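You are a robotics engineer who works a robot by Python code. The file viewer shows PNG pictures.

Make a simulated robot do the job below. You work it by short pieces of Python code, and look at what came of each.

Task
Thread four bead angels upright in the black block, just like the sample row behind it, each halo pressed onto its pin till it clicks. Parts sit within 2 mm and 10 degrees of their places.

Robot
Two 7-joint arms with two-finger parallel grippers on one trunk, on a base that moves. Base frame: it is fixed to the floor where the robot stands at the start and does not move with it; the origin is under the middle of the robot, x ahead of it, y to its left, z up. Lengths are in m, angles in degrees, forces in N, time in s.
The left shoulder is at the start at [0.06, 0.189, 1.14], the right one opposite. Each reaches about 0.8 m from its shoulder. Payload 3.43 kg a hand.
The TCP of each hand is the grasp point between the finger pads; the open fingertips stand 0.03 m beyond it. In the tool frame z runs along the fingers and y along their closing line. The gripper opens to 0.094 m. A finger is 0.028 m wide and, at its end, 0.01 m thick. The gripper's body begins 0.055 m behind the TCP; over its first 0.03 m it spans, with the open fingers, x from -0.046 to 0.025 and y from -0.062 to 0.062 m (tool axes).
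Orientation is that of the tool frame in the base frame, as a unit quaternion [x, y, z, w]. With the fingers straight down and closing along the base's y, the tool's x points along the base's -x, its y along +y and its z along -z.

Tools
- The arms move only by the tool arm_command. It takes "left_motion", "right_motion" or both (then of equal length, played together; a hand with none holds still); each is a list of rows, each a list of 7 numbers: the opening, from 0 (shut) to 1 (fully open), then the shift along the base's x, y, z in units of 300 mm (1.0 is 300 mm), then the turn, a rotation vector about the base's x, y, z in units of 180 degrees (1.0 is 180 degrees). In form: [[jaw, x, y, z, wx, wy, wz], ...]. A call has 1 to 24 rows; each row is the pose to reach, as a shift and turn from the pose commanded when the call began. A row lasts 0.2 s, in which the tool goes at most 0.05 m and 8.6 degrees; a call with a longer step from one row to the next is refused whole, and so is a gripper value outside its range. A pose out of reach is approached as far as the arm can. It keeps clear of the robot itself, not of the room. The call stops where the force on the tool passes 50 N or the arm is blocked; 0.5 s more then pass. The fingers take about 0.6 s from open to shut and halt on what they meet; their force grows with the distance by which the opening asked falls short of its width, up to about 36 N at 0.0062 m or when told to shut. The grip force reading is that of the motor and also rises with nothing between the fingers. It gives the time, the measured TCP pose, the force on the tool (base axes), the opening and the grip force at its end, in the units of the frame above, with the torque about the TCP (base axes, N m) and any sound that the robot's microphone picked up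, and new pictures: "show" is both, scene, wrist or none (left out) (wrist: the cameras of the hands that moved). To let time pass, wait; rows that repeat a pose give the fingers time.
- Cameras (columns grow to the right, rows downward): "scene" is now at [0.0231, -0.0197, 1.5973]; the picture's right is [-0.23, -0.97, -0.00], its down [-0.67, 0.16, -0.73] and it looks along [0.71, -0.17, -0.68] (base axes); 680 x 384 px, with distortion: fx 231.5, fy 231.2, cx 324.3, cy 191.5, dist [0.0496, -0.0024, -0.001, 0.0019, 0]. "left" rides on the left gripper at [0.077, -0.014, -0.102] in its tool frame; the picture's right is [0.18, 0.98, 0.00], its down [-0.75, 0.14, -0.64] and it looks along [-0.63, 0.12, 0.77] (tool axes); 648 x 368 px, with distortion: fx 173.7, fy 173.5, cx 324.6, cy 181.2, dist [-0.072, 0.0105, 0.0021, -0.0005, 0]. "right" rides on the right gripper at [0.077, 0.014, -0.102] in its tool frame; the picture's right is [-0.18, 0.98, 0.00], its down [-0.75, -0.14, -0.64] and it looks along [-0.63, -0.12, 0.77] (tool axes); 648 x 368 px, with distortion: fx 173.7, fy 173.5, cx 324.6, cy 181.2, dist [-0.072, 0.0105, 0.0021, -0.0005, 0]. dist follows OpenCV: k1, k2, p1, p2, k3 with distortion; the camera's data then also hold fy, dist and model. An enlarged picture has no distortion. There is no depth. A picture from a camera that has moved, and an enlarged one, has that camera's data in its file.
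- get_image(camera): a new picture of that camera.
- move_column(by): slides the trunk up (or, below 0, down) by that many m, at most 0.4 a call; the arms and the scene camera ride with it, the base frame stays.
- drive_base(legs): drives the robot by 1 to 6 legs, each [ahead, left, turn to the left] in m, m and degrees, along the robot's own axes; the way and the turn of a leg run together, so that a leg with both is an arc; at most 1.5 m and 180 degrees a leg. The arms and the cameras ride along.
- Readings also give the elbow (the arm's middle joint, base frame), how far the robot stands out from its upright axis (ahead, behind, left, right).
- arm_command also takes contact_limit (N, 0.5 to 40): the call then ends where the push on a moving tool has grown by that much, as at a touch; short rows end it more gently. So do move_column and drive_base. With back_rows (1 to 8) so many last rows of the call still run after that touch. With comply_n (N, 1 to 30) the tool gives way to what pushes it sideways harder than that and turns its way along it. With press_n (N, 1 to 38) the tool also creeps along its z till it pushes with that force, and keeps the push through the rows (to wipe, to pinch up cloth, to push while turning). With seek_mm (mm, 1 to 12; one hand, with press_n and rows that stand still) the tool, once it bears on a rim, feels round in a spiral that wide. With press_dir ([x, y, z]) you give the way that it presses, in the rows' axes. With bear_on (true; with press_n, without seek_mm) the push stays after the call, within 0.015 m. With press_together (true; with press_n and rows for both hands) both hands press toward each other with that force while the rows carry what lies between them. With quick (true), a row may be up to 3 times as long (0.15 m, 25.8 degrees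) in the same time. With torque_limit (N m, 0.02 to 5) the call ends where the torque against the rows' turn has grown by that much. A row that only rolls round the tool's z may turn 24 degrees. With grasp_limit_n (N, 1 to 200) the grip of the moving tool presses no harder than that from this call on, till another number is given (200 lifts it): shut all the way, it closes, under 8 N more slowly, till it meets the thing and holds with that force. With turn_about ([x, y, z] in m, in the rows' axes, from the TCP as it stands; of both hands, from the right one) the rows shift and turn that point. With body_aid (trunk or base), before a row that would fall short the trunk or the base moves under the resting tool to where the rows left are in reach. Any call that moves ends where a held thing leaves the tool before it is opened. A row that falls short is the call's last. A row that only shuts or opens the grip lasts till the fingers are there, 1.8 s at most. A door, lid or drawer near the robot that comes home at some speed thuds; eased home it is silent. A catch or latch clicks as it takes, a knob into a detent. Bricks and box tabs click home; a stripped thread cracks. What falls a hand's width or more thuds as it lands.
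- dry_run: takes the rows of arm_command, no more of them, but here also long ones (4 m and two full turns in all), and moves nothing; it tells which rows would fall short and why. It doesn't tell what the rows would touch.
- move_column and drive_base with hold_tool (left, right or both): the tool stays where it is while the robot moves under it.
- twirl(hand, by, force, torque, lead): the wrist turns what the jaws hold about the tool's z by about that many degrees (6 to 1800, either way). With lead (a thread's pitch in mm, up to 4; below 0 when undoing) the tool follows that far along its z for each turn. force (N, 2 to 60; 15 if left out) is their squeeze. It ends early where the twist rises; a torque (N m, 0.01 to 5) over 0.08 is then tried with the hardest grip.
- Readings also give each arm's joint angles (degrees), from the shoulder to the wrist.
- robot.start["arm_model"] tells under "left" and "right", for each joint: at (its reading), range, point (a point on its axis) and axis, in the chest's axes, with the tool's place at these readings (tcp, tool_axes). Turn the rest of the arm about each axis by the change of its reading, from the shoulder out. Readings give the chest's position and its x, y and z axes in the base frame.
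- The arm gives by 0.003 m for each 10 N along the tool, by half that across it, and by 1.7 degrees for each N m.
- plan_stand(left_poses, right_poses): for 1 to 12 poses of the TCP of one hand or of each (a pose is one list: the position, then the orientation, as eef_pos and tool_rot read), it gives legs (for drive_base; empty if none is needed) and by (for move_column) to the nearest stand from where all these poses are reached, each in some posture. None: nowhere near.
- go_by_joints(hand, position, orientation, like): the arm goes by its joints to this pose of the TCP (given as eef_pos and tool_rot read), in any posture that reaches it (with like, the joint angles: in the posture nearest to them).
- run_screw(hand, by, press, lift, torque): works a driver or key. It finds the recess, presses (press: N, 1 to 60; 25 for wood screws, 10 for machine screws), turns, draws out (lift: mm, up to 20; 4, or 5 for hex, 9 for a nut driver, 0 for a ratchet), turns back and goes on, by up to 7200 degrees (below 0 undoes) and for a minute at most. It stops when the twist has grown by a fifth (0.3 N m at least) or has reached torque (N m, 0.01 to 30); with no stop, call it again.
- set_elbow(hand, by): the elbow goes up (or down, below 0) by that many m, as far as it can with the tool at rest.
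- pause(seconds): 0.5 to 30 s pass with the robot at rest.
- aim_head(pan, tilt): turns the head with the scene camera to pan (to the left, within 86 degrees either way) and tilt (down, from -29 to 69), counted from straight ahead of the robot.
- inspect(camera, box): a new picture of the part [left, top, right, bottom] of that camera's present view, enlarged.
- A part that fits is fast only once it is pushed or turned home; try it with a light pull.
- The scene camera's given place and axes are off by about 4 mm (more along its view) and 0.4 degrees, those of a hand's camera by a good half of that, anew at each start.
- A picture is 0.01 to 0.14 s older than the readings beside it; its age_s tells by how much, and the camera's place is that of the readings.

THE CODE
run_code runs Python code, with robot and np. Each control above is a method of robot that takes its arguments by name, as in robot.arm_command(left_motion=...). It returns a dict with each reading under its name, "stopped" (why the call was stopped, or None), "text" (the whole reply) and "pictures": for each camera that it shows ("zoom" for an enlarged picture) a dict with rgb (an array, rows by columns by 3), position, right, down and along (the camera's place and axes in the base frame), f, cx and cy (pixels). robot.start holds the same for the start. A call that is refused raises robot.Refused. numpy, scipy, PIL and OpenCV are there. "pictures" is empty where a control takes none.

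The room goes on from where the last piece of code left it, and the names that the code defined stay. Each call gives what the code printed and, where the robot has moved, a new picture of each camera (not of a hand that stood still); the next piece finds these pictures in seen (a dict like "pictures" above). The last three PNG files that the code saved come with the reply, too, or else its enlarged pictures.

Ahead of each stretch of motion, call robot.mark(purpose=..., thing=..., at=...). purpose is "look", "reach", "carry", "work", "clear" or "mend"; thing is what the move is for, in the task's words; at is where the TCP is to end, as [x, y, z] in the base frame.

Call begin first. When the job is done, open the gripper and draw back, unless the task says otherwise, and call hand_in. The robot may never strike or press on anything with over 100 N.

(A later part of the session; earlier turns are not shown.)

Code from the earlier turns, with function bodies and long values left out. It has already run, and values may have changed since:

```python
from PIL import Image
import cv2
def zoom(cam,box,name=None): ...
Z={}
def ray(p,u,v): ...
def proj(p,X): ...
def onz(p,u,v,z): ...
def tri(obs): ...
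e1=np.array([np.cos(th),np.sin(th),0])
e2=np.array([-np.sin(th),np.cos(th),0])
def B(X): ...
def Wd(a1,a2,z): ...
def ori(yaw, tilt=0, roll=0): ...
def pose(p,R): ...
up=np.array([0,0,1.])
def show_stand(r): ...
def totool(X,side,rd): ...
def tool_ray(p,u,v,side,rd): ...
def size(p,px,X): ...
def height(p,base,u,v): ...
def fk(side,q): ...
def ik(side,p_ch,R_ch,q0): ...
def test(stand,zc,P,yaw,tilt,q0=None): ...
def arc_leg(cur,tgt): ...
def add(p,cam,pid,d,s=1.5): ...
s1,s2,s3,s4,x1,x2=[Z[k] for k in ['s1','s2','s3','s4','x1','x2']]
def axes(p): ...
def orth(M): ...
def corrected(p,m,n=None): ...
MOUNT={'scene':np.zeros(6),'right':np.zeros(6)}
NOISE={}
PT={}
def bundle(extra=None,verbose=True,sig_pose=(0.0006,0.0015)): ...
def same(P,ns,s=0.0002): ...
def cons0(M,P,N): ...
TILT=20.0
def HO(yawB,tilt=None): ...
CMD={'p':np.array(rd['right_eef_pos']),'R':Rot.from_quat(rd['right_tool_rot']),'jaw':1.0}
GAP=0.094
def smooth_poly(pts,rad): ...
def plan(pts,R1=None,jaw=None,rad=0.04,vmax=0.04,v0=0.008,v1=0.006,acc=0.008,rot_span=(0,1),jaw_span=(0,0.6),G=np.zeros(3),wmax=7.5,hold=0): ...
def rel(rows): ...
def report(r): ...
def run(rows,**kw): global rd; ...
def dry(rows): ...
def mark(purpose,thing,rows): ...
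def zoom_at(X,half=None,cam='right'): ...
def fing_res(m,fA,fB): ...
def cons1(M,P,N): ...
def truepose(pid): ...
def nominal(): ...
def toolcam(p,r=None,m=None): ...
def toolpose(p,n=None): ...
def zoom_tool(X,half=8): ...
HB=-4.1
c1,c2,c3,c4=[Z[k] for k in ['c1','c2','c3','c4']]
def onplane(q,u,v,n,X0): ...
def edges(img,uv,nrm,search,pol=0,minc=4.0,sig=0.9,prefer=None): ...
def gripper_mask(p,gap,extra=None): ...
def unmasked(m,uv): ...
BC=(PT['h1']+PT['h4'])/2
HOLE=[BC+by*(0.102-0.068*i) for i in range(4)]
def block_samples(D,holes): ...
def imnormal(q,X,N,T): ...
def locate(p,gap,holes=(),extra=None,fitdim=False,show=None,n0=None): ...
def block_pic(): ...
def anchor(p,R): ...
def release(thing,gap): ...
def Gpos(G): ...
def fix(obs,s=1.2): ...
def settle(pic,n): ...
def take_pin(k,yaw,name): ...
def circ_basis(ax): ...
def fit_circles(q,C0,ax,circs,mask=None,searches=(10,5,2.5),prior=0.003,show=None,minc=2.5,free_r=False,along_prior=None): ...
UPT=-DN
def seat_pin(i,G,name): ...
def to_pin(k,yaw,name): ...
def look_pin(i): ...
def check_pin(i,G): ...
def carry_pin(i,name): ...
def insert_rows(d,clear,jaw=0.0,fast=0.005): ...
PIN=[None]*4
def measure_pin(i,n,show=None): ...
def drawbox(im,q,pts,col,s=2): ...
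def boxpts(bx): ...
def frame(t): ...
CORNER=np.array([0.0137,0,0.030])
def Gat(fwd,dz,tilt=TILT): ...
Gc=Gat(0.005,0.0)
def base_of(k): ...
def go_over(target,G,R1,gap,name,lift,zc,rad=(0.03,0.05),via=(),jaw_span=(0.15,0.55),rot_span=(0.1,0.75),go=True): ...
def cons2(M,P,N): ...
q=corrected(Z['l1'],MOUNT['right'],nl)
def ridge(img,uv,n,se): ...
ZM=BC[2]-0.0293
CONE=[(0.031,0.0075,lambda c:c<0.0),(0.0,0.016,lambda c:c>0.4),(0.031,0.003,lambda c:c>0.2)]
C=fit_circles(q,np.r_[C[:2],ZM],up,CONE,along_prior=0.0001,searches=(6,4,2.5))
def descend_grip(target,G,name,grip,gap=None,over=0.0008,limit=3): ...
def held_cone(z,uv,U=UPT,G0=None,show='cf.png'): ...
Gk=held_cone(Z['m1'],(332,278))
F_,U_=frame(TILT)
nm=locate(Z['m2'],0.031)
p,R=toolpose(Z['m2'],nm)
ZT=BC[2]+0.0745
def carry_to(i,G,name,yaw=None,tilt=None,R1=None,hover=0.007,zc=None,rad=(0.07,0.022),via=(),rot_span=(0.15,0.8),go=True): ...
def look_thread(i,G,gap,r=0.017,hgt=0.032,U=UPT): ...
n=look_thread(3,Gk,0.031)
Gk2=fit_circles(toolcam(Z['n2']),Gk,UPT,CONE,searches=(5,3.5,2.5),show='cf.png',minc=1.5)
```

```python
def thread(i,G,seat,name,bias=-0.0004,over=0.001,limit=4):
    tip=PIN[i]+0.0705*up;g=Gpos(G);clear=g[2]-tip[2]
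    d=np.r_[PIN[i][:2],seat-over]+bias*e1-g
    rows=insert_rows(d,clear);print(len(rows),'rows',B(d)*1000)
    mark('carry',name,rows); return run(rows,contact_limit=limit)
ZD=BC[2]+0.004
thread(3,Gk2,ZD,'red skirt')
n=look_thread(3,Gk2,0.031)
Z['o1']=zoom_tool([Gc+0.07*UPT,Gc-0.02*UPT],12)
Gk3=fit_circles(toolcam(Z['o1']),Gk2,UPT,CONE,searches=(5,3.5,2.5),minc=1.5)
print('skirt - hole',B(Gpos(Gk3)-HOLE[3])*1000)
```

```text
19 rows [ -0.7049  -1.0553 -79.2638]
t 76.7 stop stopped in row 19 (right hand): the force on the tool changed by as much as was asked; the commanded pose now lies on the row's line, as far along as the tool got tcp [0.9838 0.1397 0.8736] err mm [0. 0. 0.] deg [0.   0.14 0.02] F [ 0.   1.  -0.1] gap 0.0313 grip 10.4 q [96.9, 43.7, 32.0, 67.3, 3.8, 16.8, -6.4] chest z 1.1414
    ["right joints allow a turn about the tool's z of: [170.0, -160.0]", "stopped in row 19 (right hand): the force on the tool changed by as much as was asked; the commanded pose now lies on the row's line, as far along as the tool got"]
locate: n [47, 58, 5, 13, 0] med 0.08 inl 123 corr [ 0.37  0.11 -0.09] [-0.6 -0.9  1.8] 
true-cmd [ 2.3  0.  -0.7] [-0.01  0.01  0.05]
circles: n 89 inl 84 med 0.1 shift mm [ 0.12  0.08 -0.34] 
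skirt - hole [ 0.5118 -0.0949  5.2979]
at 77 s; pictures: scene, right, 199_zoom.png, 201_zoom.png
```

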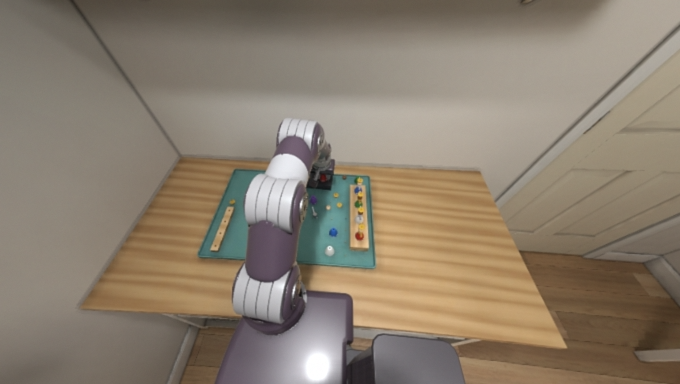

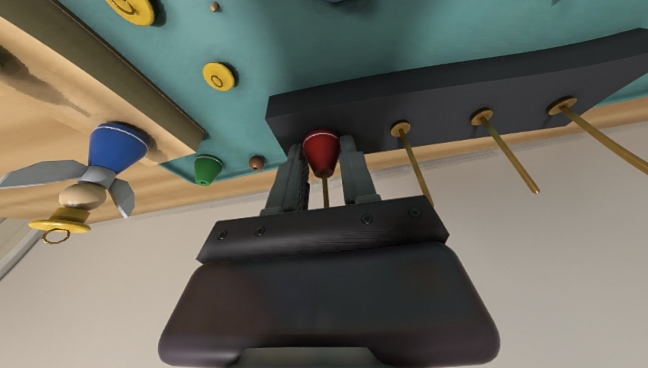

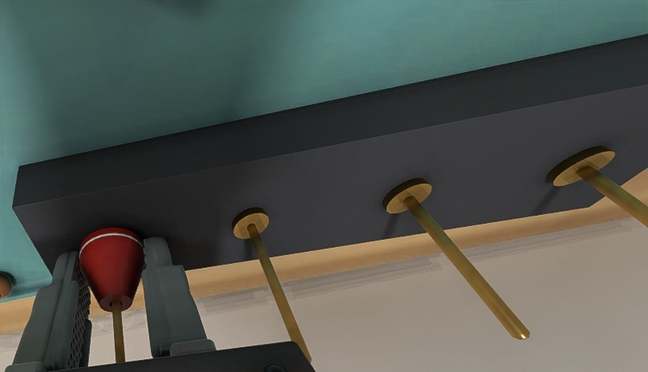

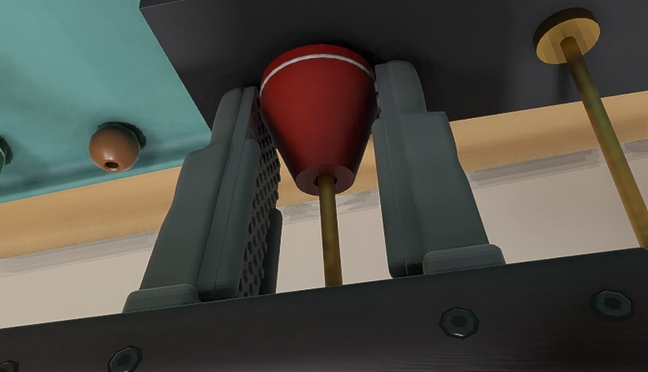

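```python
release('red skirt',0.044)
n=look_thread(3,Gk2,0.044)
Z['p1']=zoom('right',[20,110,280,255])
Z['p2']=zoom('right',[165,135,280,200])
```

```text
t 77.3 stop None tcp [0.9836 0.1399 0.8734] err mm [-2.5  0.1  0.5] deg [-0.12  0.22 -0.05] F [ 0.3 -0.6  0.2] gap 0.0446 grip 0.1 q [96.9, 43.7, 32.0, 67.3, 3.7, 16.8, -6.3] chest z 1.1415
    ["right joints allow a turn about the tool's z of: [170.0, -160.0]"]
locate: n [45, 58, 5, 9, 0] med 0.08 inl 117 corr [ 0.3   0.05 -0.12] [-0.4 -0.8  2. ] 
true-cmd [-0.3  0.1 -0.4] [0.   0.08 0.02]
at 77 s; pictures: scene, right, 205_zoom.png, 206_zoom.png, 207_zoom.png
```

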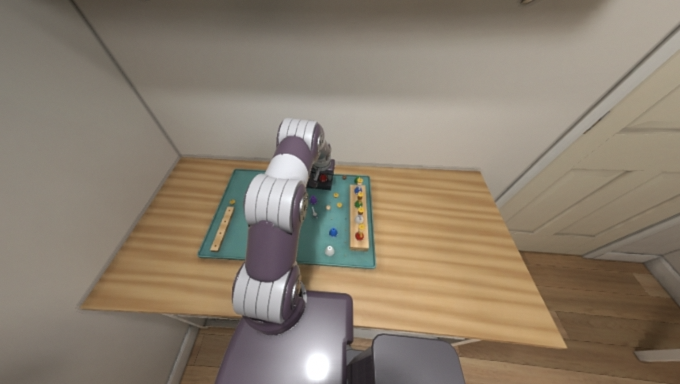

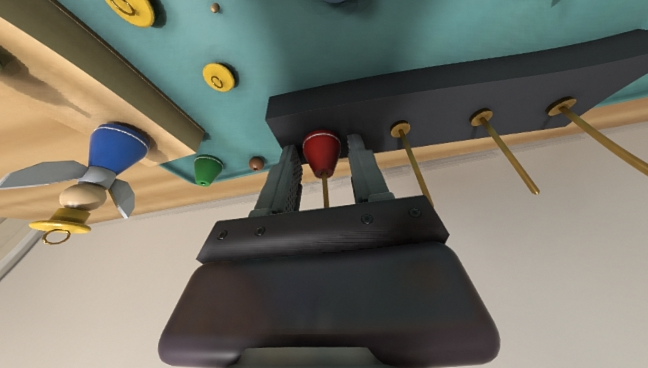

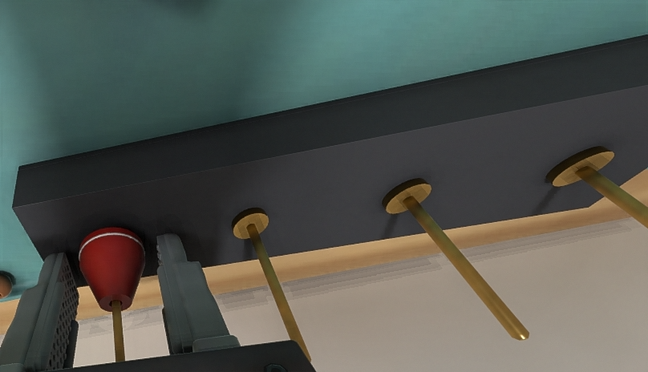

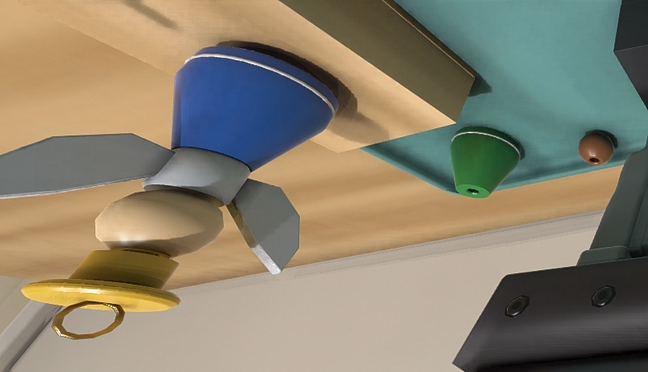

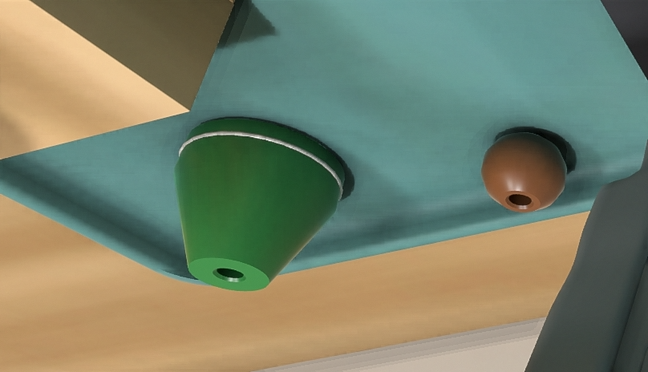

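```python
qp1=corrected(Z['p1'],MOUNT['right'],n);qp2=corrected(Z['p2'],MOUNT['right'],n);qc4=corrected(c4,MOUNT['right'],NOISE['c']);qs2=corrected(s2,MOUNT['scene'],NOISE['s2'])
WT,e=tri([(qp1,276,272),(qc4,279,304),(qs2,384,66)]);print('wing tip',B(WT),e)
RC,e=tri([(qp1,88,320),(qc4,129,292),(qs2,391,81)]);print('ring centre',B(RC),e)
SC,e=tri([(qp2,190,110),(qc4,452,180),(qs2,298,132)]);print('sample corner',B(SC),e)
GT,e=tri([(qp2,229,274),(qc4,461,282.5),(qs2,374,63)]);print('green',B(GT),e)
D2,e=tri([(qp2,519,200),(qc4,598,252.5),(qs2,246,55)]);print('dark2',B(D2),e)
print('rim inner foot',[B(onz(qs2,u,v,ZM)) for u,v in [(200,57),(300,61),(420,66),(468,100),(473,200)]])
print('rim outer top',[B(onz(qs2,u,v,ZM+0.006)) for u,v in [(200,34),(420,45),(481,100)]])
Sb=np.r_[PT['Sblue'][:2],0]
def sample_cloud():
    P=[]
    for k in ['Sblue','Sgreen','Swhite','Sred']:
        c_=np.r_[PT[k][:2],0]
        for t in np.linspace(0,2*np.pi,12,endpoint=False):
            dv=np.cos(t)*e1+np.sin(t)*e2
            P+=[c_+0.011*dv+0.912*up,c_+0.016*dv+0.842*up,c_+0.009*dv+0.89*up]
        P+=[c_+0.923*up]
        for sg in(1,-1): P+=[c_+sg*0.026*e1+WT[2]*up,c_+sg*0.026*e1+(WT[2]-0.01)*up,c_+sg*0.015*e1+(WT[2]-0.008)*up]
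    return np.array(P)
def hand_dist(P,p,R,gap):
    L=R.inv().apply(P-p)
    def box(bx): 
        lo=np.array([b_[0] for b_ in bx]);hi=np.array([b_[1] for b_ in bx]);return np.linalg.norm(np.maximum(0,np.maximum(lo-L,L-hi)),axis=1).min()
    d={'body':box([(-0.046,0.025),(-0.052,0.052),(-0.105,-0.055)]),'cam':box([(0.062,0.104),(-0.003,0.03),(-0.135,-0.09)]),'arm':box([(0.03,0.08),(-0.008,0.025),(-0.135,-0.105)])}
    d['ring']=np.hypot(np.maximum(0,np.hypot(L[:,0],L[:,1])-0.04),np.maximum(0,L[:,2]+0.10)).min()
    d['fing']=min(min(box([(-0.015,0.015),tuple(sorted((s_*gap/2,s_*(gap/2+0.011)))),(0.01,0.03)]),box([(-0.015,0.015),tuple(sorted((s_*gap/2,s_*(gap/2+0.018)))),(-0.06,0.012)])) for s_ in(1,-1))
    return {k:round(v*1000,1) for k,v in d.items()}
SCL=sample_cloud();gb=np.r_[GT[:2],ZM]
for tl in [20,15,12,10]:
    for yw in [-22,-30]:
        R1=HO(yw,tl);G_=Gat(0.004,0,tl);p_=gb-R1.apply(G_)
        txt=robot.dry_run(right_motion=rel([(0.5,p_+0.13*up,R1),(0.5,p_+0.05*up,R1),(0.5,p_,R1)]))['text'][:200]
        print(tl,yw,hand_dist(SCL,p_,R1,0.045),txt)
```

```text
wing tip [ 0.9552 -0.008   0.8968] [0.00024740827292253024, 0.0003314729041282315, 0.00022216613334850272]
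ring centre [ 0.9293 -0.008   0.9157] [0.00017224867403257748, 0.0005078977566327834, 0.0003610786468821803]
sample corner [0.9672 0.0239 0.8342] [0.00046499889003920536, 0.000506071127763607, 6.029058687077549e-05]
green [ 1.011  -0.0117  0.8364] [0.00047097768384827025, 0.00033134424506103913, 0.00018996835350152958]
dark2 [1.0254 0.0482 0.821 ] [0.00032885037776752234, 0.00019003932499406397, 0.00016785830822561203]
rim inner foot [array([1.0368, 0.07  , 0.8048]), array([1.0378, 0.0206, 0.8048]), array([ 1.0388, -0.0385,  0.8048]), array([ 1.0183, -0.0611,  0.8048]), array([ 0.9564, -0.0606,  0.8048])]
rim outer top [array([1.0467, 0.0706, 0.8108]), array([ 1.0473, -0.0379,  0.8108]), array([ 1.0135, -0.0662,  0.8108])]
20 -22 {'body': np.float64(4.1), 'cam': np.float64(18.4), 'arm': np.float64(11.9), 'ring': np.float64(7.6), 'fing': np.float64(18.6)} every row is in reach
20 -30 {'body': np.float64(1.3), 'cam': np.float64(29.4), 'arm': np.float64(21.8), 'ring': np.float64(10.0), 'fing': np.float64(15.0)} every row is in reach
15 -22 {'body': np.float64(13.0), 'cam': np.float64(14.3), 'arm': np.float64(14.5), 'ring': np.float64(16.3), 'fing': np.float64(26.2)} every row is in reach
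15 -30 {'body': np.float64(10.2), 'cam': np.float64(25.7), 'arm': np.float64(23.3), 'ring': np.float64(18.2), 'fing': np.float64(22.8)} every row is in reach
12 -22 {'body': np.float64(18.3), 'cam': np.float64(13.6), 'arm': np.float64(16.7), 'ring': np.float64(22.1), 'fing': np.float64(30.6)} every row is in reach
12 -30 {'body': np.float64(15.4), 'cam': np.float64(24.2), 'arm': np.float64(24.7), 'ring': np.float64(23.4), 'fing': np.float64(27.2)} every row is in reach
10 -22 {'body': np.float64(21.8), 'cam': np.float64(13.7), 'arm': np.float64(18.3), 'ring': np.float64(26.1), 'fing': np.float64(33.5)} right hand would fall short: row 1 (row 1: joint 6 at its end (1 is at the shoulder); short by 0.005 m and 0.0 degrees; another posture of the arm reaches the last pose; with body_aid the robot looks 
10 -30 {'body': np.float64(18.9), 'cam': np.float64(24.2), 'arm': np.float64(25.8), 'ring': np.float64(27.0), 'fing': np.float64(30.2)} every row is in reach
at 77 s; pictures: scene
```

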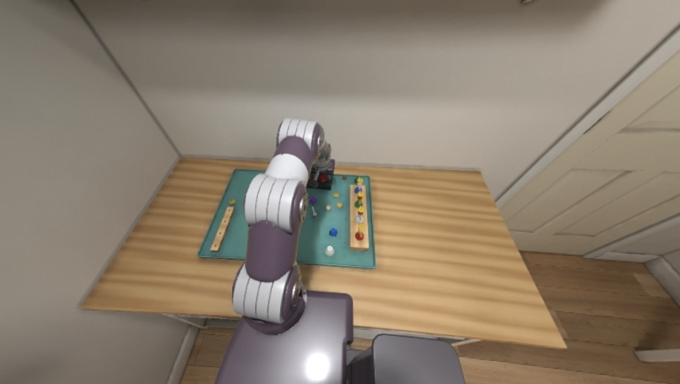

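```python
for zr in [0.004,0.006,0.008,0.010]:
    yr=onz(qs2,481,100,ZM+zr)@e2
    print(zr,yr,[round(onplane(qp2,u,v,e2,yr*e2)[2]-ZM,4) for u,v in [(0,194),(100,242),(150,266)]],[round(onplane(qc4,u,v,e2,yr*e2)[2]-ZM,4) for u,v in [(340,238),(400,285)]])
print('back outer',[B(onz(qp2,u,v,ZM+0.006)) for u,v in [(300,270),(450,240),(580,213)]])
print('inner foot',[B(onz(qp2,u,v,ZM)) for u,v in [(320,243),(450,218),(60,190),(150,236)]])
Image.fromarray(Z['p2']['rgb'][150:310,0:480]).resize((1440,480),Image.BICUBIC).save('rim.png')
```

```text
0.004 -0.06662124508992678 [np.float64(0.0078), np.float64(0.0073), np.float64(0.007)] [np.float64(0.0071), np.float64(0.0077)]
0.006 -0.06622347414584463 [np.float64(0.008), np.float64(0.0075), np.float64(0.0072)] [np.float64(0.0074), np.float64(0.0081)]
0.008 -0.0658257032017626 [np.float64(0.0083), np.float64(0.0077), np.float64(0.0074)] [np.float64(0.0077), np.float64(0.0084)]
0.01 -0.06542793225768057 [np.float64(0.0085), np.float64(0.008), np.float64(0.0076)] [np.float64(0.0081), np.float64(0.0087)]
back outer [array([ 1.0484, -0.035 ,  0.8108]), array([1.0486, 0.0115, 0.8108]), array([1.0484, 0.0496, 0.8108])]
inner foot [array([ 1.0461, -0.0283,  0.8048]), array([1.047 , 0.0115, 0.8048]), array([ 1.006 , -0.0662,  0.8048]), array([ 1.0288, -0.0654,  0.8048])]
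at 77 s; pictures: rim.png
```

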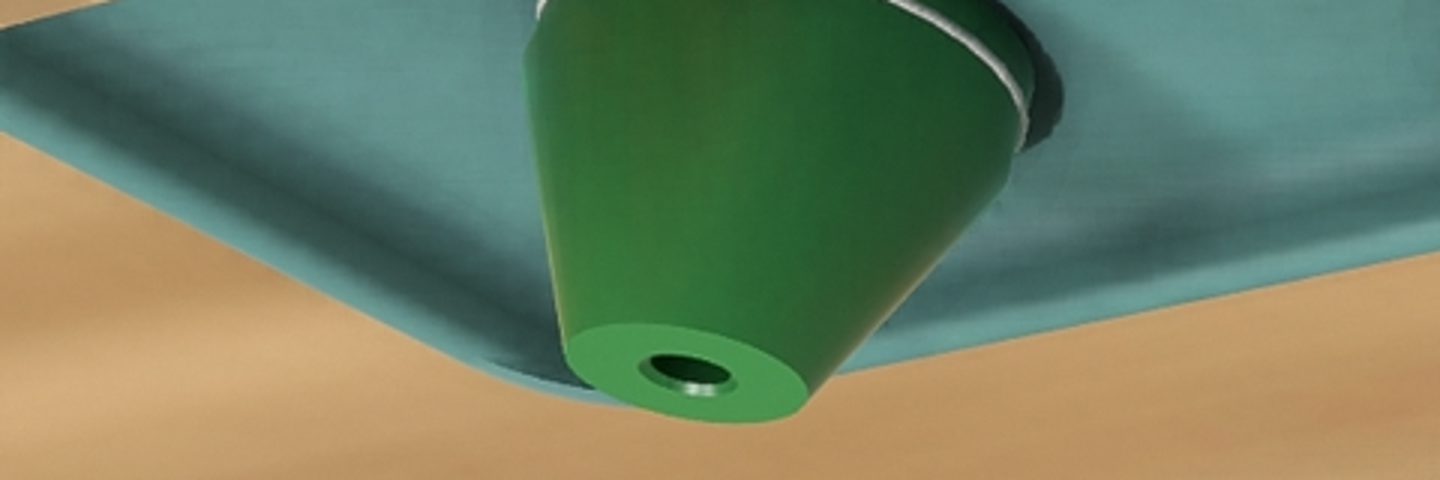

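```python
TG=14.0;Gg=Gat(0.005,0,TG);Fg,Ug=frame(TG);PT['green']=GT.copy();PT['dark2']=D2.copy()
gb=base_of('green');R1=HO(-24,TG)
print(hand_dist(SCL,gb+0.002*up-R1.apply(Gg),R1,0.042))
g0=Gpos(Gg)
rows=plan([np.r_[g0[:2],0.945],np.r_[gb[:2],0.935],gb+0.046*up],R1,jaw=0.043/GAP,G=Gg,rad=[0.028,0.06],vmax=0.032,v0=0.008,v1=0.004,acc=0.006,rot_span=(0.25,0.8))
dry(rows)
print(min(min(hand_dist(SCL,p_,R_,0.044).values()) for j,p_,R_ in rows))
mark('reach','green skirt',rows); run(rows)
def look_part(k,h=0.031,half=22):
    z=zoom_at([base_of(k),base_of(k)+h*up],half);return z
Z['q1']=look_part('green')
Z['q2']=zoom('right',[130,0,560,200])
```

```text
{'body': np.float64(13.7), 'cam': np.float64(17.0), 'arm': np.float64(18.8), 'ring': np.float64(19.6), 'fing': np.float64(25.4)}
14 rows; every row is in reach
34.4
t 81.1 stop None tcp [ 1.0111 -0.0115  0.8844] err mm [-0.9  0.6  1.2] deg [-0.16  0.08 -0.06] F [-0.3 -0.3  0.5] gap 0.0427 grip 0.0 q [110.4, 62.9, 16.2, 45.5, -1.5, 41.3, 4.6] chest z 1.1419
    ["right joints allow a turn about the tool's z of: [160.0, -170.0]"]
at 81 s; pictures: scene, right, 221_zoom.png, 222_zoom.png
```

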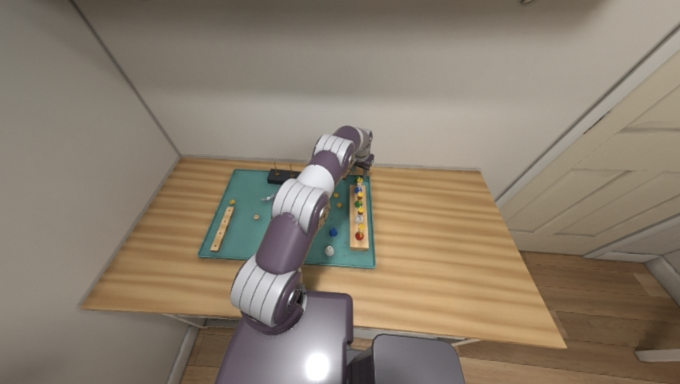

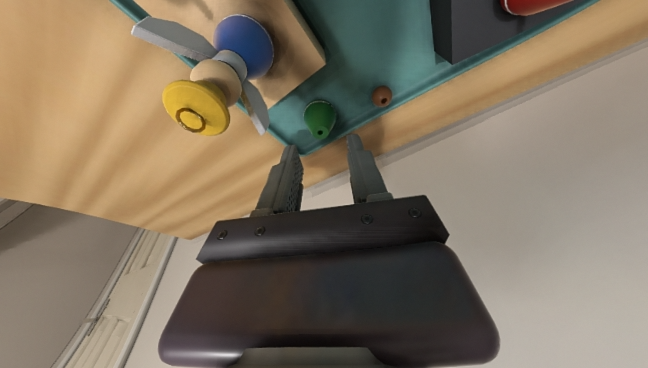

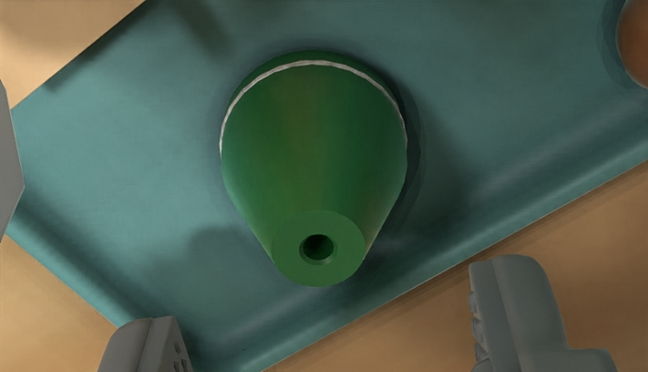

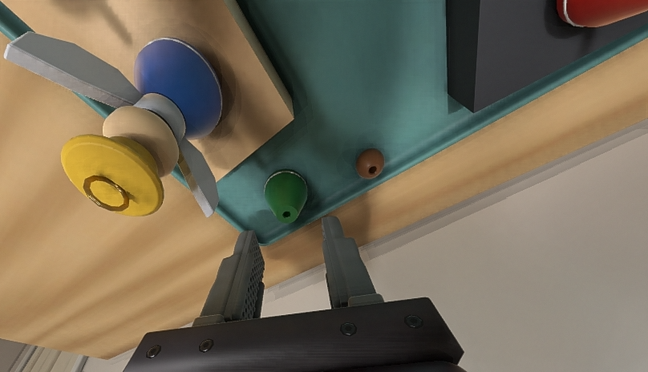

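```python
PT['WT']=WT;PT['RC']=RC;PT['SC']=SC;PT['green']=np.r_[GT[:2],ZM+0.031+0.0004]
n=fix([(Z['q1'],{'green':(317,248)}),(Z['q2'],{'dark2':(372,170),'WT':(210,215),'RC':(106,193),'SC':(293,120),'bBR':(473,112)})]);settle(Z['q1'],n)
q=corrected(Z['q1'],MOUNT['right'],n)
C=fit_circles(q,base_of('green'),up,CONE,along_prior=0.0005,searches=(6,4,2.5),minc=1.5);print(B(C))
d=C+0.001*up-Gpos(Gg)
print(B(d),hand_dist(SCL,CMD['p']+d,CMD['R'],0.043))
```

```text
fix res [-0.1 -0.5  0.5 -0.3 -0.6 -0.   0.9  1.1  0.2 -1.   0.2  0.4] corr [ 1.6  1.1 -0.6]
true-cmd [1.3 0.2 0.5] [-0.1   0.11 -0.21]
circles: n 83 inl 77 med 0.16 shift mm [ 0.21 -0.11  0.66] 
[ 1.0112 -0.0117  0.8054]
[-0.001  -0.0002 -0.0448] {'body': np.float64(13.9), 'cam': np.float64(17.5), 'arm': np.float64(19.0), 'ring': np.float64(19.8), 'fing': np.float64(25.7)}
at 81 s; pictures: none, as the robot has not moved
```

```python
descend_grip(np.r_[C[:2],ZM],Gg,'green skirt',12,over=0.0)
Z['r1']=zoom_tool([Gc+0.035*UPT,Gc-0.02*UPT],16)
```

```text
offset [ -1.017   -0.1663 -46.5051]
t 85.2 stop None tcp [ 1.0093 -0.0131  0.8406] err mm [-2.9 -1.   3.4] deg [ 0.34 -0.16 -0.27] F [-0.3 -0.5  0.4] gap 0.0311 grip 9.5 q [110.7, 68.5, 16.4, 42.9, -1.1, 38.2, 4.6] chest z 1.1419
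    ["right joints allow a turn about the tool's z of: [160.0, -170.0]", 'a touch in row 10; it went on from row 11']
at 85 s; pictures: scene, right, 226_zoom.png
```

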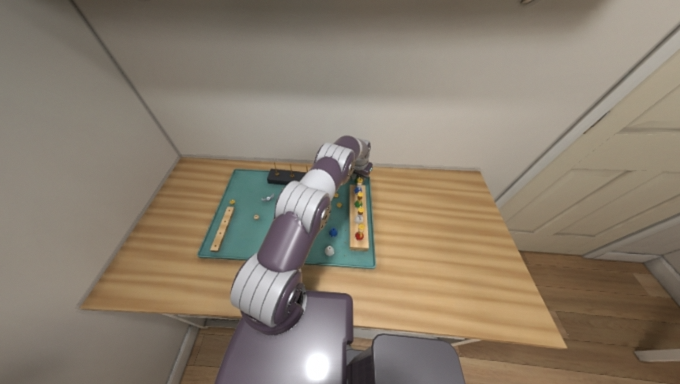

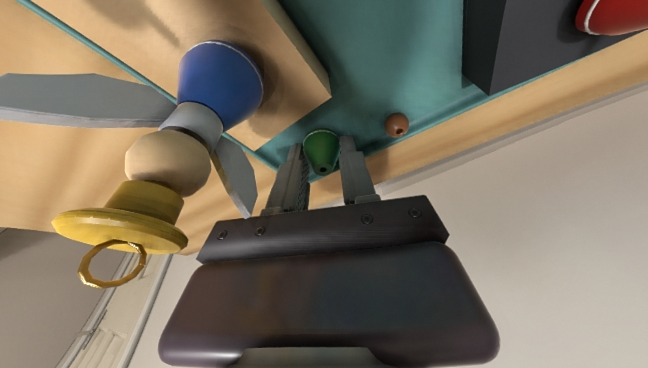

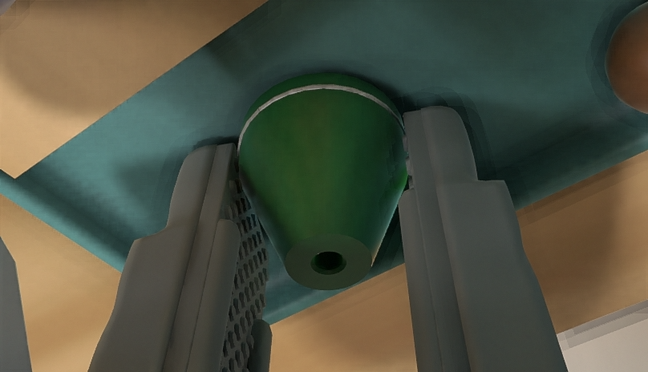

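```python
Gk=held_cone(Z['r1'],(328,262),U=Ug,G0=Gg-0.002*Ug,show=None);print(Gk,'fwd',(Gk-CORNER)@Fg,'above corner',(Gk-CORNER)@Ug)
CMD['p']=np.r_[C[:2],ZM+0.0004]-CMD['R'].apply(Gk)
rows=carry_to(1,Gk,'green skirt',tilt=TG,rad=(0.055,0.022),rot_span=(0.25,0.8),go=False);dry(rows)
cl=[min(hand_dist(SCL,p_,R_,0.032).values()) for j,p_,R_ in rows];print(cl)
for j,p_,R_ in rows: print(B(p_+R_.apply(Gk)))
```

```text
circles: n 87 inl 80 med 0.19 shift mm [-0.18 -0.   -0.03] 
[ 0.0089 -0.0001  0.0342] fwd 0.00569443075485268 above corner -0.002927065417829571
17 rows; every row is in reach
[np.float64(15.7), np.float64(21.6), np.float64(34.1), np.float64(40.3), np.float64(47.3), np.float64(57.0), np.float64(68.0), np.float64(83.7), np.float64(106.5), np.float64(132.2), np.float64(160.7), np.float64(190.5), np.float64(216.9), np.float64(238.0), np.float64(246.2), np.float64(243.1), np.float64(241.0)]
[ 1.0112 -0.0117  0.8139]
[ 1.0112 -0.0117  0.8284]
[ 1.0112 -0.0117  0.8486]
[ 1.0112 -0.0117  0.8746]
[ 1.0111 -0.0101  0.9061]
[1.0104 0.0069 0.9349]
[1.0089 0.0392 0.9444]
[1.0074 0.0734 0.9446]
[1.0059 0.1076 0.9446]
[1.0043 0.1418 0.9446]
[1.0028 0.176  0.9446]
[1.0013 0.2096 0.9446]
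[1.     0.2383 0.9446]
[0.999  0.2612 0.9437]
[0.9984 0.2736 0.9327]
[0.9984 0.2752 0.9214]
[0.9984 0.2752 0.9156]
at 85 s; pictures: scene
```

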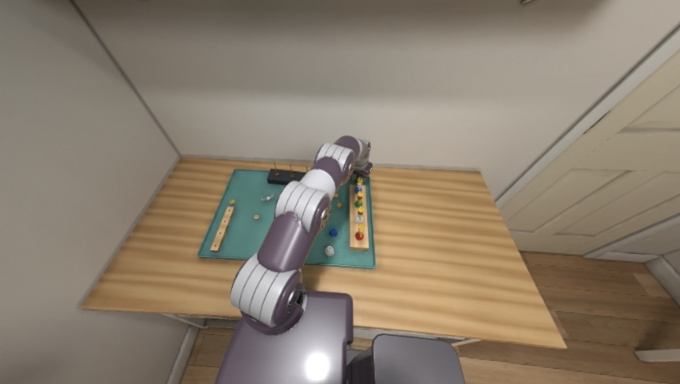

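```python
mark('carry','green skirt',rows); run(rows)
def hover_cone(i,Gk,U=UPT):
    n=look_thread(i,Gk,0.031);PIN[i]=measure_pin(i,n)
    z=zoom_tool([Gc+0.035*UPT,Gc-0.02*UPT],16)
    G=fit_circles(toolcam(z),Gk,U,CONE,searches=(5,3.5,2.5),show='cf.png',minc=1.5)
    print('pin - skirt',B(PIN[i]+0.0705*up-Gpos(G))*1000);return G
Gk2=hover_cone(1,Gk,Ug)
```

```text
t 89.1 stop None tcp [0.9951 0.2751 0.9516] err mm [-3.6 -0.3  0.7] deg [ 0.31  0.09 -0.26] F [-0.3 -0.4  0.2] gap 0.0304 grip 10.2 q [81.0, 42.3, 23.2, 63.2, -4.6, 37.9, 16.6] chest z 1.142
    ["right joints allow a turn about the tool's z of: [150.0, -190.0]"]
locate: n [42, 70, 20, 17, 0] med 0.04 inl 145 corr [0.64 1.12 1.02] [ 0.  -0.9  1.8] 
true-cmd [-1.5  0.8  0. ] [ 0.4   0.21 -0.17]
circles: n 59 inl 59 med 0.31 shift mm [ 0.16  0.14 -0.02] 
pin 1 rel hole [0.091  0.1879 3.9805]
circles: n 93 inl 91 med 0.1 shift mm [-0.1  -0.01  0.17] 
pin - skirt [ 1.598  -0.795  -6.9286]
at 89 s; pictures: scene, right, cf.png
```

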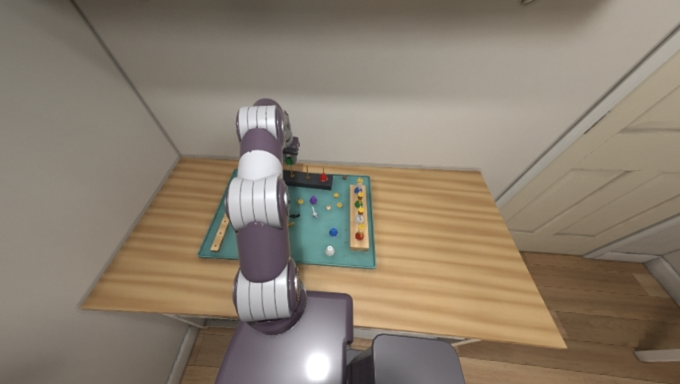

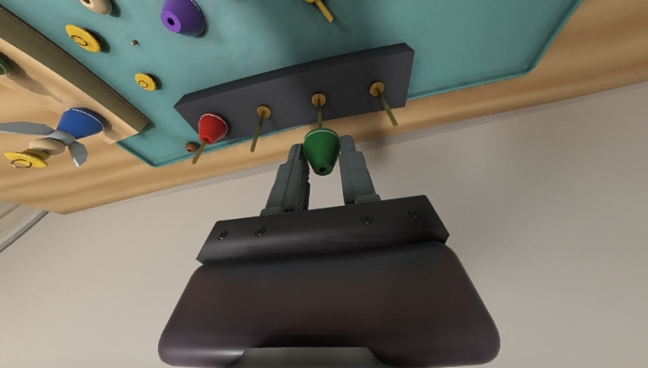

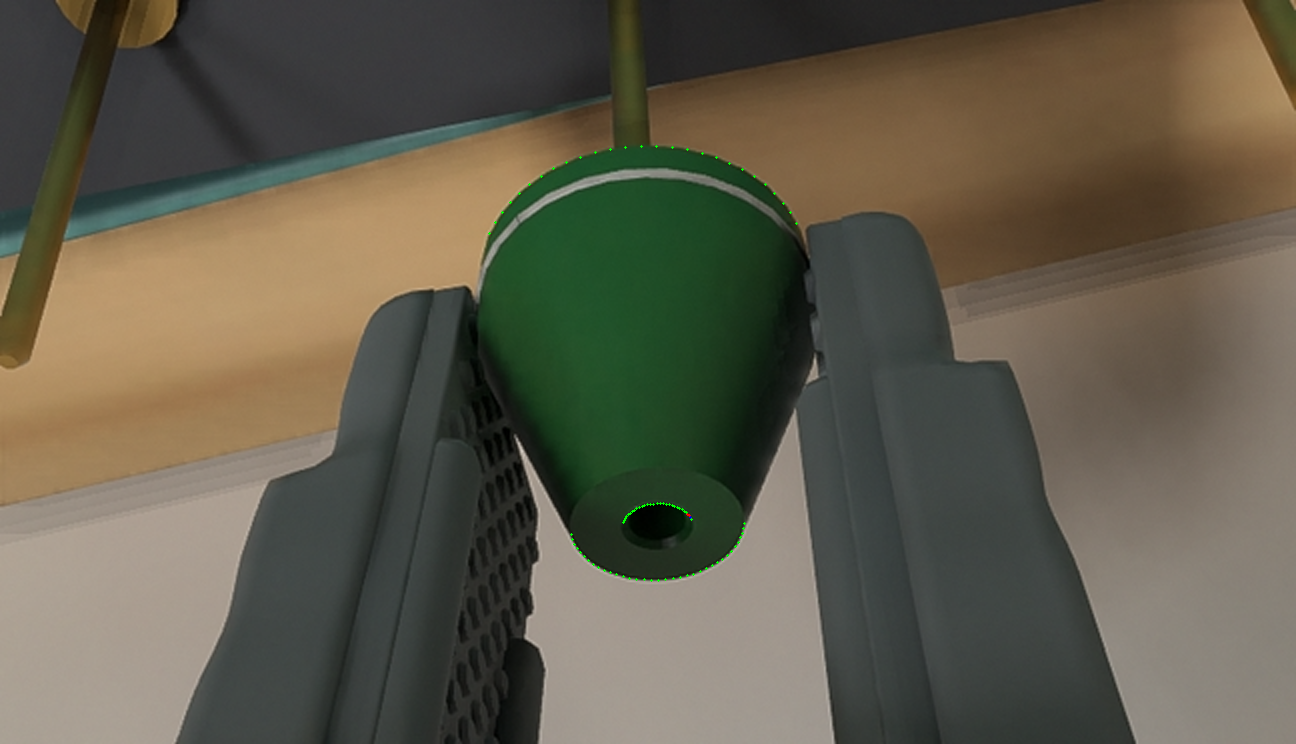

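```python
thread(1,Gk2,ZD,'green skirt',bias=-0.0005,over=0.0005)
def after_cone(i,G,U=UPT):
    n=look_thread(i,G,0.031)
    z=zoom_tool([Gc+0.07*UPT,Gc-0.02*UPT],12)
    G=fit_circles(toolcam(z),G,U,CONE,searches=(5,3.5,2.5),minc=1.5)
    e=B(Gpos(G)-HOLE[i])*1000;print('skirt - hole',e);return e
e=after_cone(1,Gk2,Ug)
```

```text
19 rows [  1.098  -0.795 -77.909]
t 93.2 stop None tcp [0.9976 0.2732 0.8743] err mm [-0.7 -2.1  1.2] deg [-0.14 -0.47 -0.1 ] F [0.  0.7 2.7] gap 0.0304 grip 10.7 q [81.2, 51.0, 25.5, 59.5, -5.7, 30.1, 17.6] chest z 1.142
    ["right joints allow a turn about the tool's z of: [150.0, -190.0]"]
locate: n [36, 70, 20, 12, 0] med 0.05 inl 138 corr [ 0.81  0.27 -0.34] [-0.3  1.6  1.6] 
true-cmd [ 1.4 -0.5  1.3] [-0.09 -0.48 -0.03]
circles: n 89 inl 88 med 0.1 shift mm [ 0.08 -0.01 -0.01] 
skirt - hole [ 1.1845 -0.3715  4.7979]
at 93 s; pictures: scene, right, 240_zoom.png, 242_zoom.png
```

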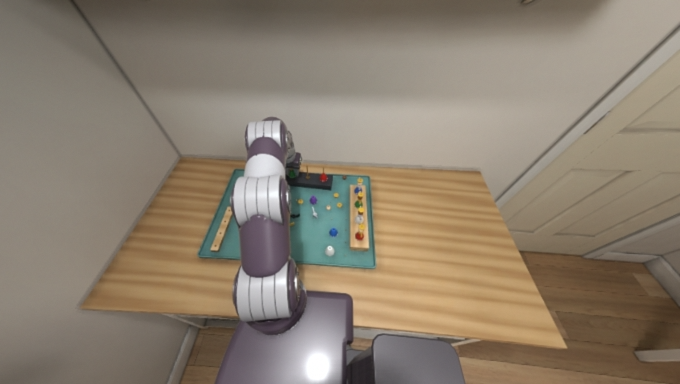

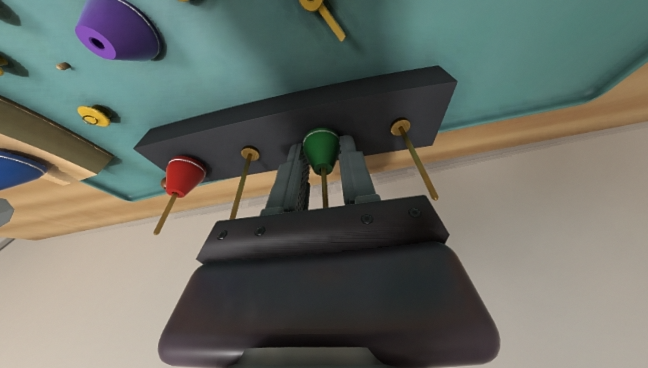

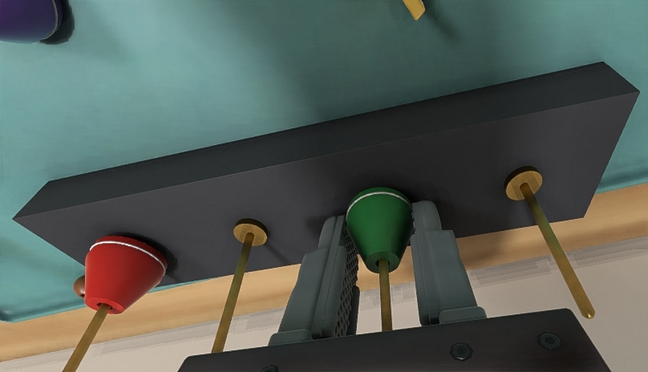

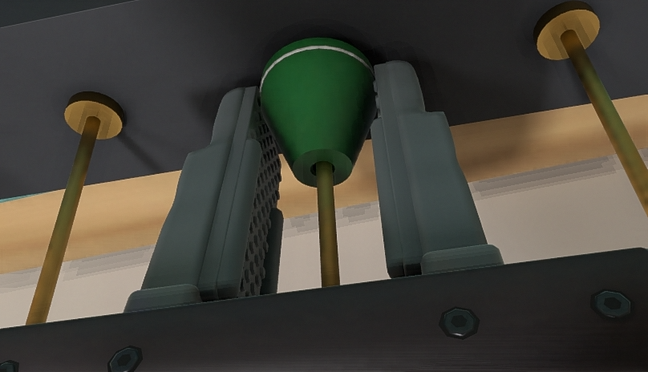

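```python
release('green skirt',0.044)
def scene_check(ks,box=None):
    z=zoom_at([PT[k] for k in ks],8,'scene');q=corrected(z,MOUNT['scene'],NOISE['s2'])
    im=z['rgb'].copy()
    for k in ks:
        u,v=proj(q,PT[k]);cv2.circle(im,(int(round(u)),int(round(v))),9,(255,0,255),1)
    Image.fromarray(im).save('sc.png')
def to_cone(k,yaw,name,go=True):
    gb=base_of(k);g0=Gpos(Gc);R1=HO(yaw)
    rows=plan([np.r_[g0[:2],0.95],np.r_[gb[:2],0.925],gb+0.046*up],R1,jaw=0.046/GAP,G=Gc,rad=[0.03,0.06],vmax=0.036,v0=0.008,v1=0.004,acc=0.007,rot_span=(0.25,0.8))
    print('clear',min(min(hand_dist(SCL,p_,R_,0.046).values()) for j,p_,R_ in rows),hand_dist(SCL,gb-R1.apply(Gc),R1,0.046))
    if go: mark('reach',name,rows); run(rows)
    return rows
scene_check(['blue','white','halo4','light2'])
rows=to_cone('blue',-18,'blue skirt',go=False);dry(rows)
```

```text
t 93.8 stop None tcp [0.997  0.2731 0.874 ] err mm [-2.7 -1.8 -0.4] deg [-0.06  0.01 -0.07] F [ 0.4 -0.4 -0.7] gap 0.0437 grip 0.2 q [81.3, 51.1, 25.5, 59.5, -5.7, 30.0, 17.6] chest z 1.1419
    ["right joints allow a turn about the tool's z of: [150.0, -190.0]"]
clear 44.1 {'body': np.float64(33.1), 'cam': np.float64(123.4), 'arm': np.float64(103.4), 'ring': np.float64(59.3), 'fing': np.float64(39.2)}
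17 rows; every row is in reach
at 94 s; pictures: scene, right, sc.png
```

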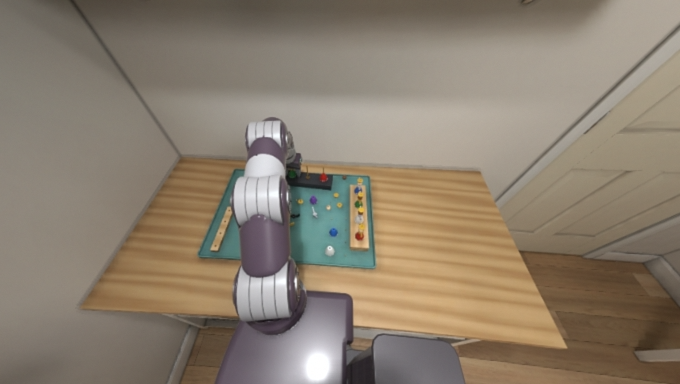

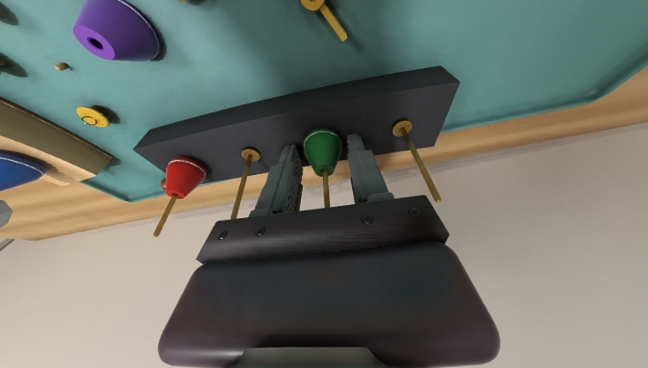

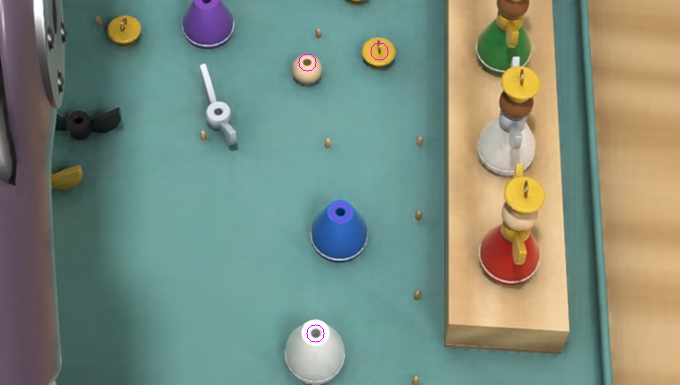

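```python
mark('reach','blue skirt',rows); run(rows)
Z['t1']=look_part('blue')
```

```text
t 97.7 stop None tcp [0.7427 0.0844 0.8849] err mm [-3.6 -0.5  1.3] deg [-0.33  0.2   0.42] F [-0.  -0.4 -0.5] gap 0.0447 grip 0.0 q [112.6, -6.7, 73.6, 98.5, -14.3, -5.4, 9.5] chest z 1.1417
    ["right joints allow a turn about the tool's z of: [170.0, -330.0]"]
at 98 s; pictures: scene, right, 251_zoom.png
```

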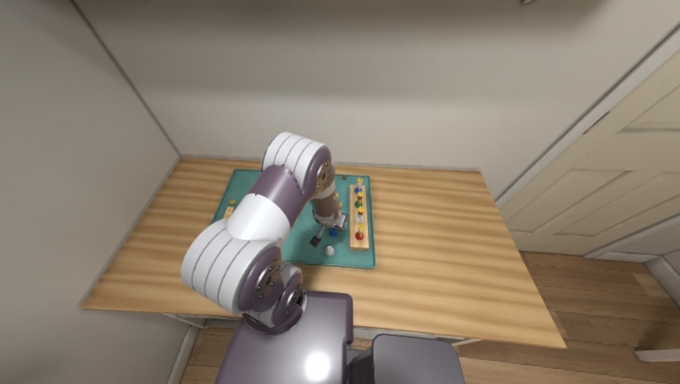

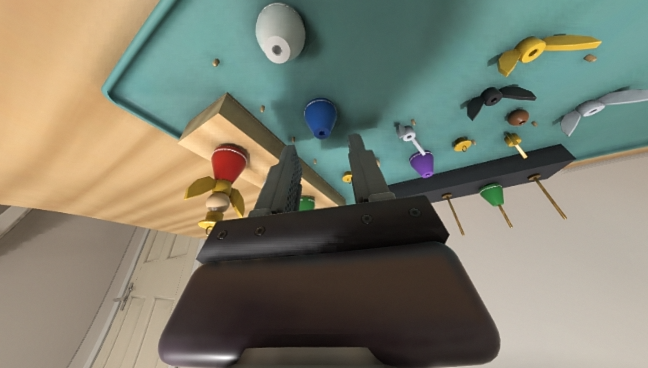

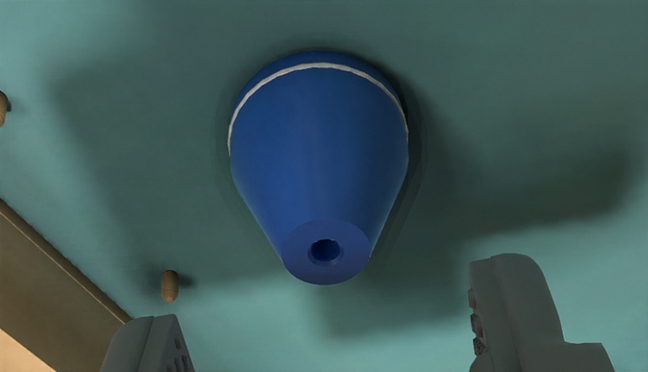

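```python
def settle_on(z,Gobj,Xw):
    p,R=toolpose(z);p2=Xw-R.apply(Gobj);print('pic pose vs part',np.round(B(p2-p)*1000,1),'true-cmd',np.round(B(p2-CMD['p'])*1000,1),np.round(np.degrees(B((R*CMD['R'].inv()).as_rotvec())),2));anchor(p2,R)
def pick_cone(k,z,uv,name):
    p,R=toolpose(z);U=R.inv().apply(up)
    Go=held_cone(z,uv,U=U,G0=R.inv().apply(base_of(k)-p)+0.001*U,show=None)
    settle_on(z,Go,base_of(k))
    descend_grip(base_of(k),Gc,name,12,over=0.0008)
    return zoom_tool([Gc+0.035*UPT,Gc-0.02*UPT],16)
Z['t2']=pick_cone('blue',Z['t1'],(325,251),'blue skirt')
```

```text
circles: n 89 inl 83 med 0.13 shift mm [-0.48 -0.06  0.42] 
pic pose vs part [-0.7  0.9  0.2] true-cmd [-1.7  0.3 -0.5] [-0.32  0.15  0.21]
offset [  1.7735  -0.1416 -46.2822]
t 102.0 stop None tcp [0.747  0.0841 0.8387] err mm [ 0.7 -1.   1.9] deg [0.   0.17 0.1 ] F [ 1.4 -0.2  2.3] gap 0.031 grip 10.8 q [112.3, 2.9, 76.6, 91.7, -6.2, -11.1, 1.6] chest z 1.1414
    ["right joints allow a turn about the tool's z of: [170.0, -220.0]", 'a touch in row 10; it went on from row 11']
at 102 s; pictures: scene, right, 255_zoom.png
```

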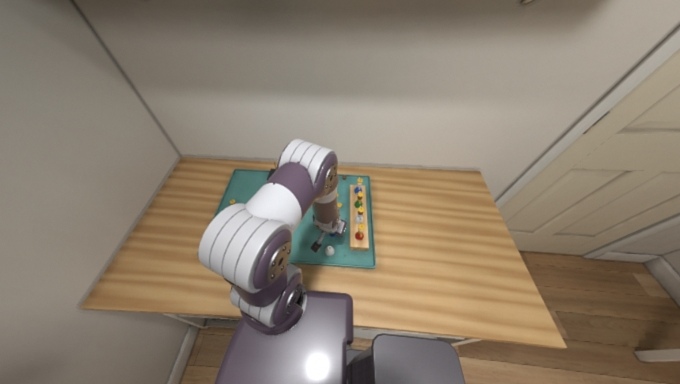

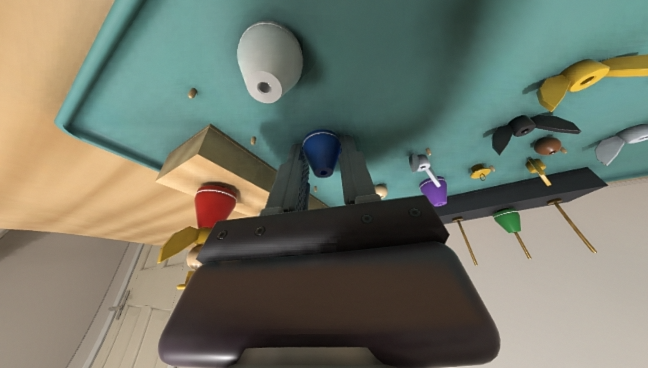

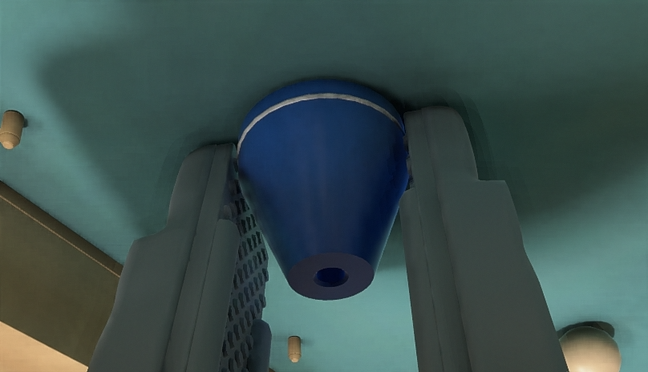

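```python
Gk=held_cone(Z['t2'],(331,276),show=None);print(Gk,'fwd',(Gk-CORNER)@F_,'above corner',(Gk-CORNER)@U_)
Z['t3']=zoom('right',[395,130,510,215]);Z['t4']=zoom('right',[480,40,648,180])
CMD['p']=base_of('blue')-CMD['R'].apply(Gk)-0.0007*up
rows=carry_to(0,Gk,'blue skirt',rad=(0.075,0.022),rot_span=(0.15,0.7))
Gk2=hover_cone(0,Gk)
```

```text
circles: n 94 inl 84 med 0.14 shift mm [-0.19 -0.11 -0.03] 
[ 0.0095 -0.0002  0.0325] fwd 0.004809549129916867 above corner -0.0009062634383993149
t 106.8 stop None tcp [0.9997 0.3422 0.9519] err mm [-1.5 -1.2  2.5] deg [-0.05  0.1  -0.02] F [-0.9 -0.5 -0.3] gap 0.031 grip 10.4 q [72.9, 48.6, 10.3, 72.7, -14.0, 30.4, 32.1] chest z 1.1407
    ["right joints allow a turn about the tool's z of: [140.0, -200.0]"]
locate: n [57, 70, 3, 11, 0] med 0.04 inl 138 corr [ 1.06  0.48 -0.87] [ 0.5 -0.4  2.5] 
true-cmd [ 0.6 -0.8  0.8] [0.08 0.11 0.05]
circles: n 59 inl 59 med 0.32 shift mm [ 0.05 -0.07 -0.02] 
pin 0 rel hole [ 0.0707 -0.0428  3.9772]
circles: n 92 inl 85 med 0.11 shift mm [0.03 0.01 0.01] 
pin - skirt [-0.4324  0.7203 -7.8283]
at 107 s; pictures: scene, right, cf.png
```

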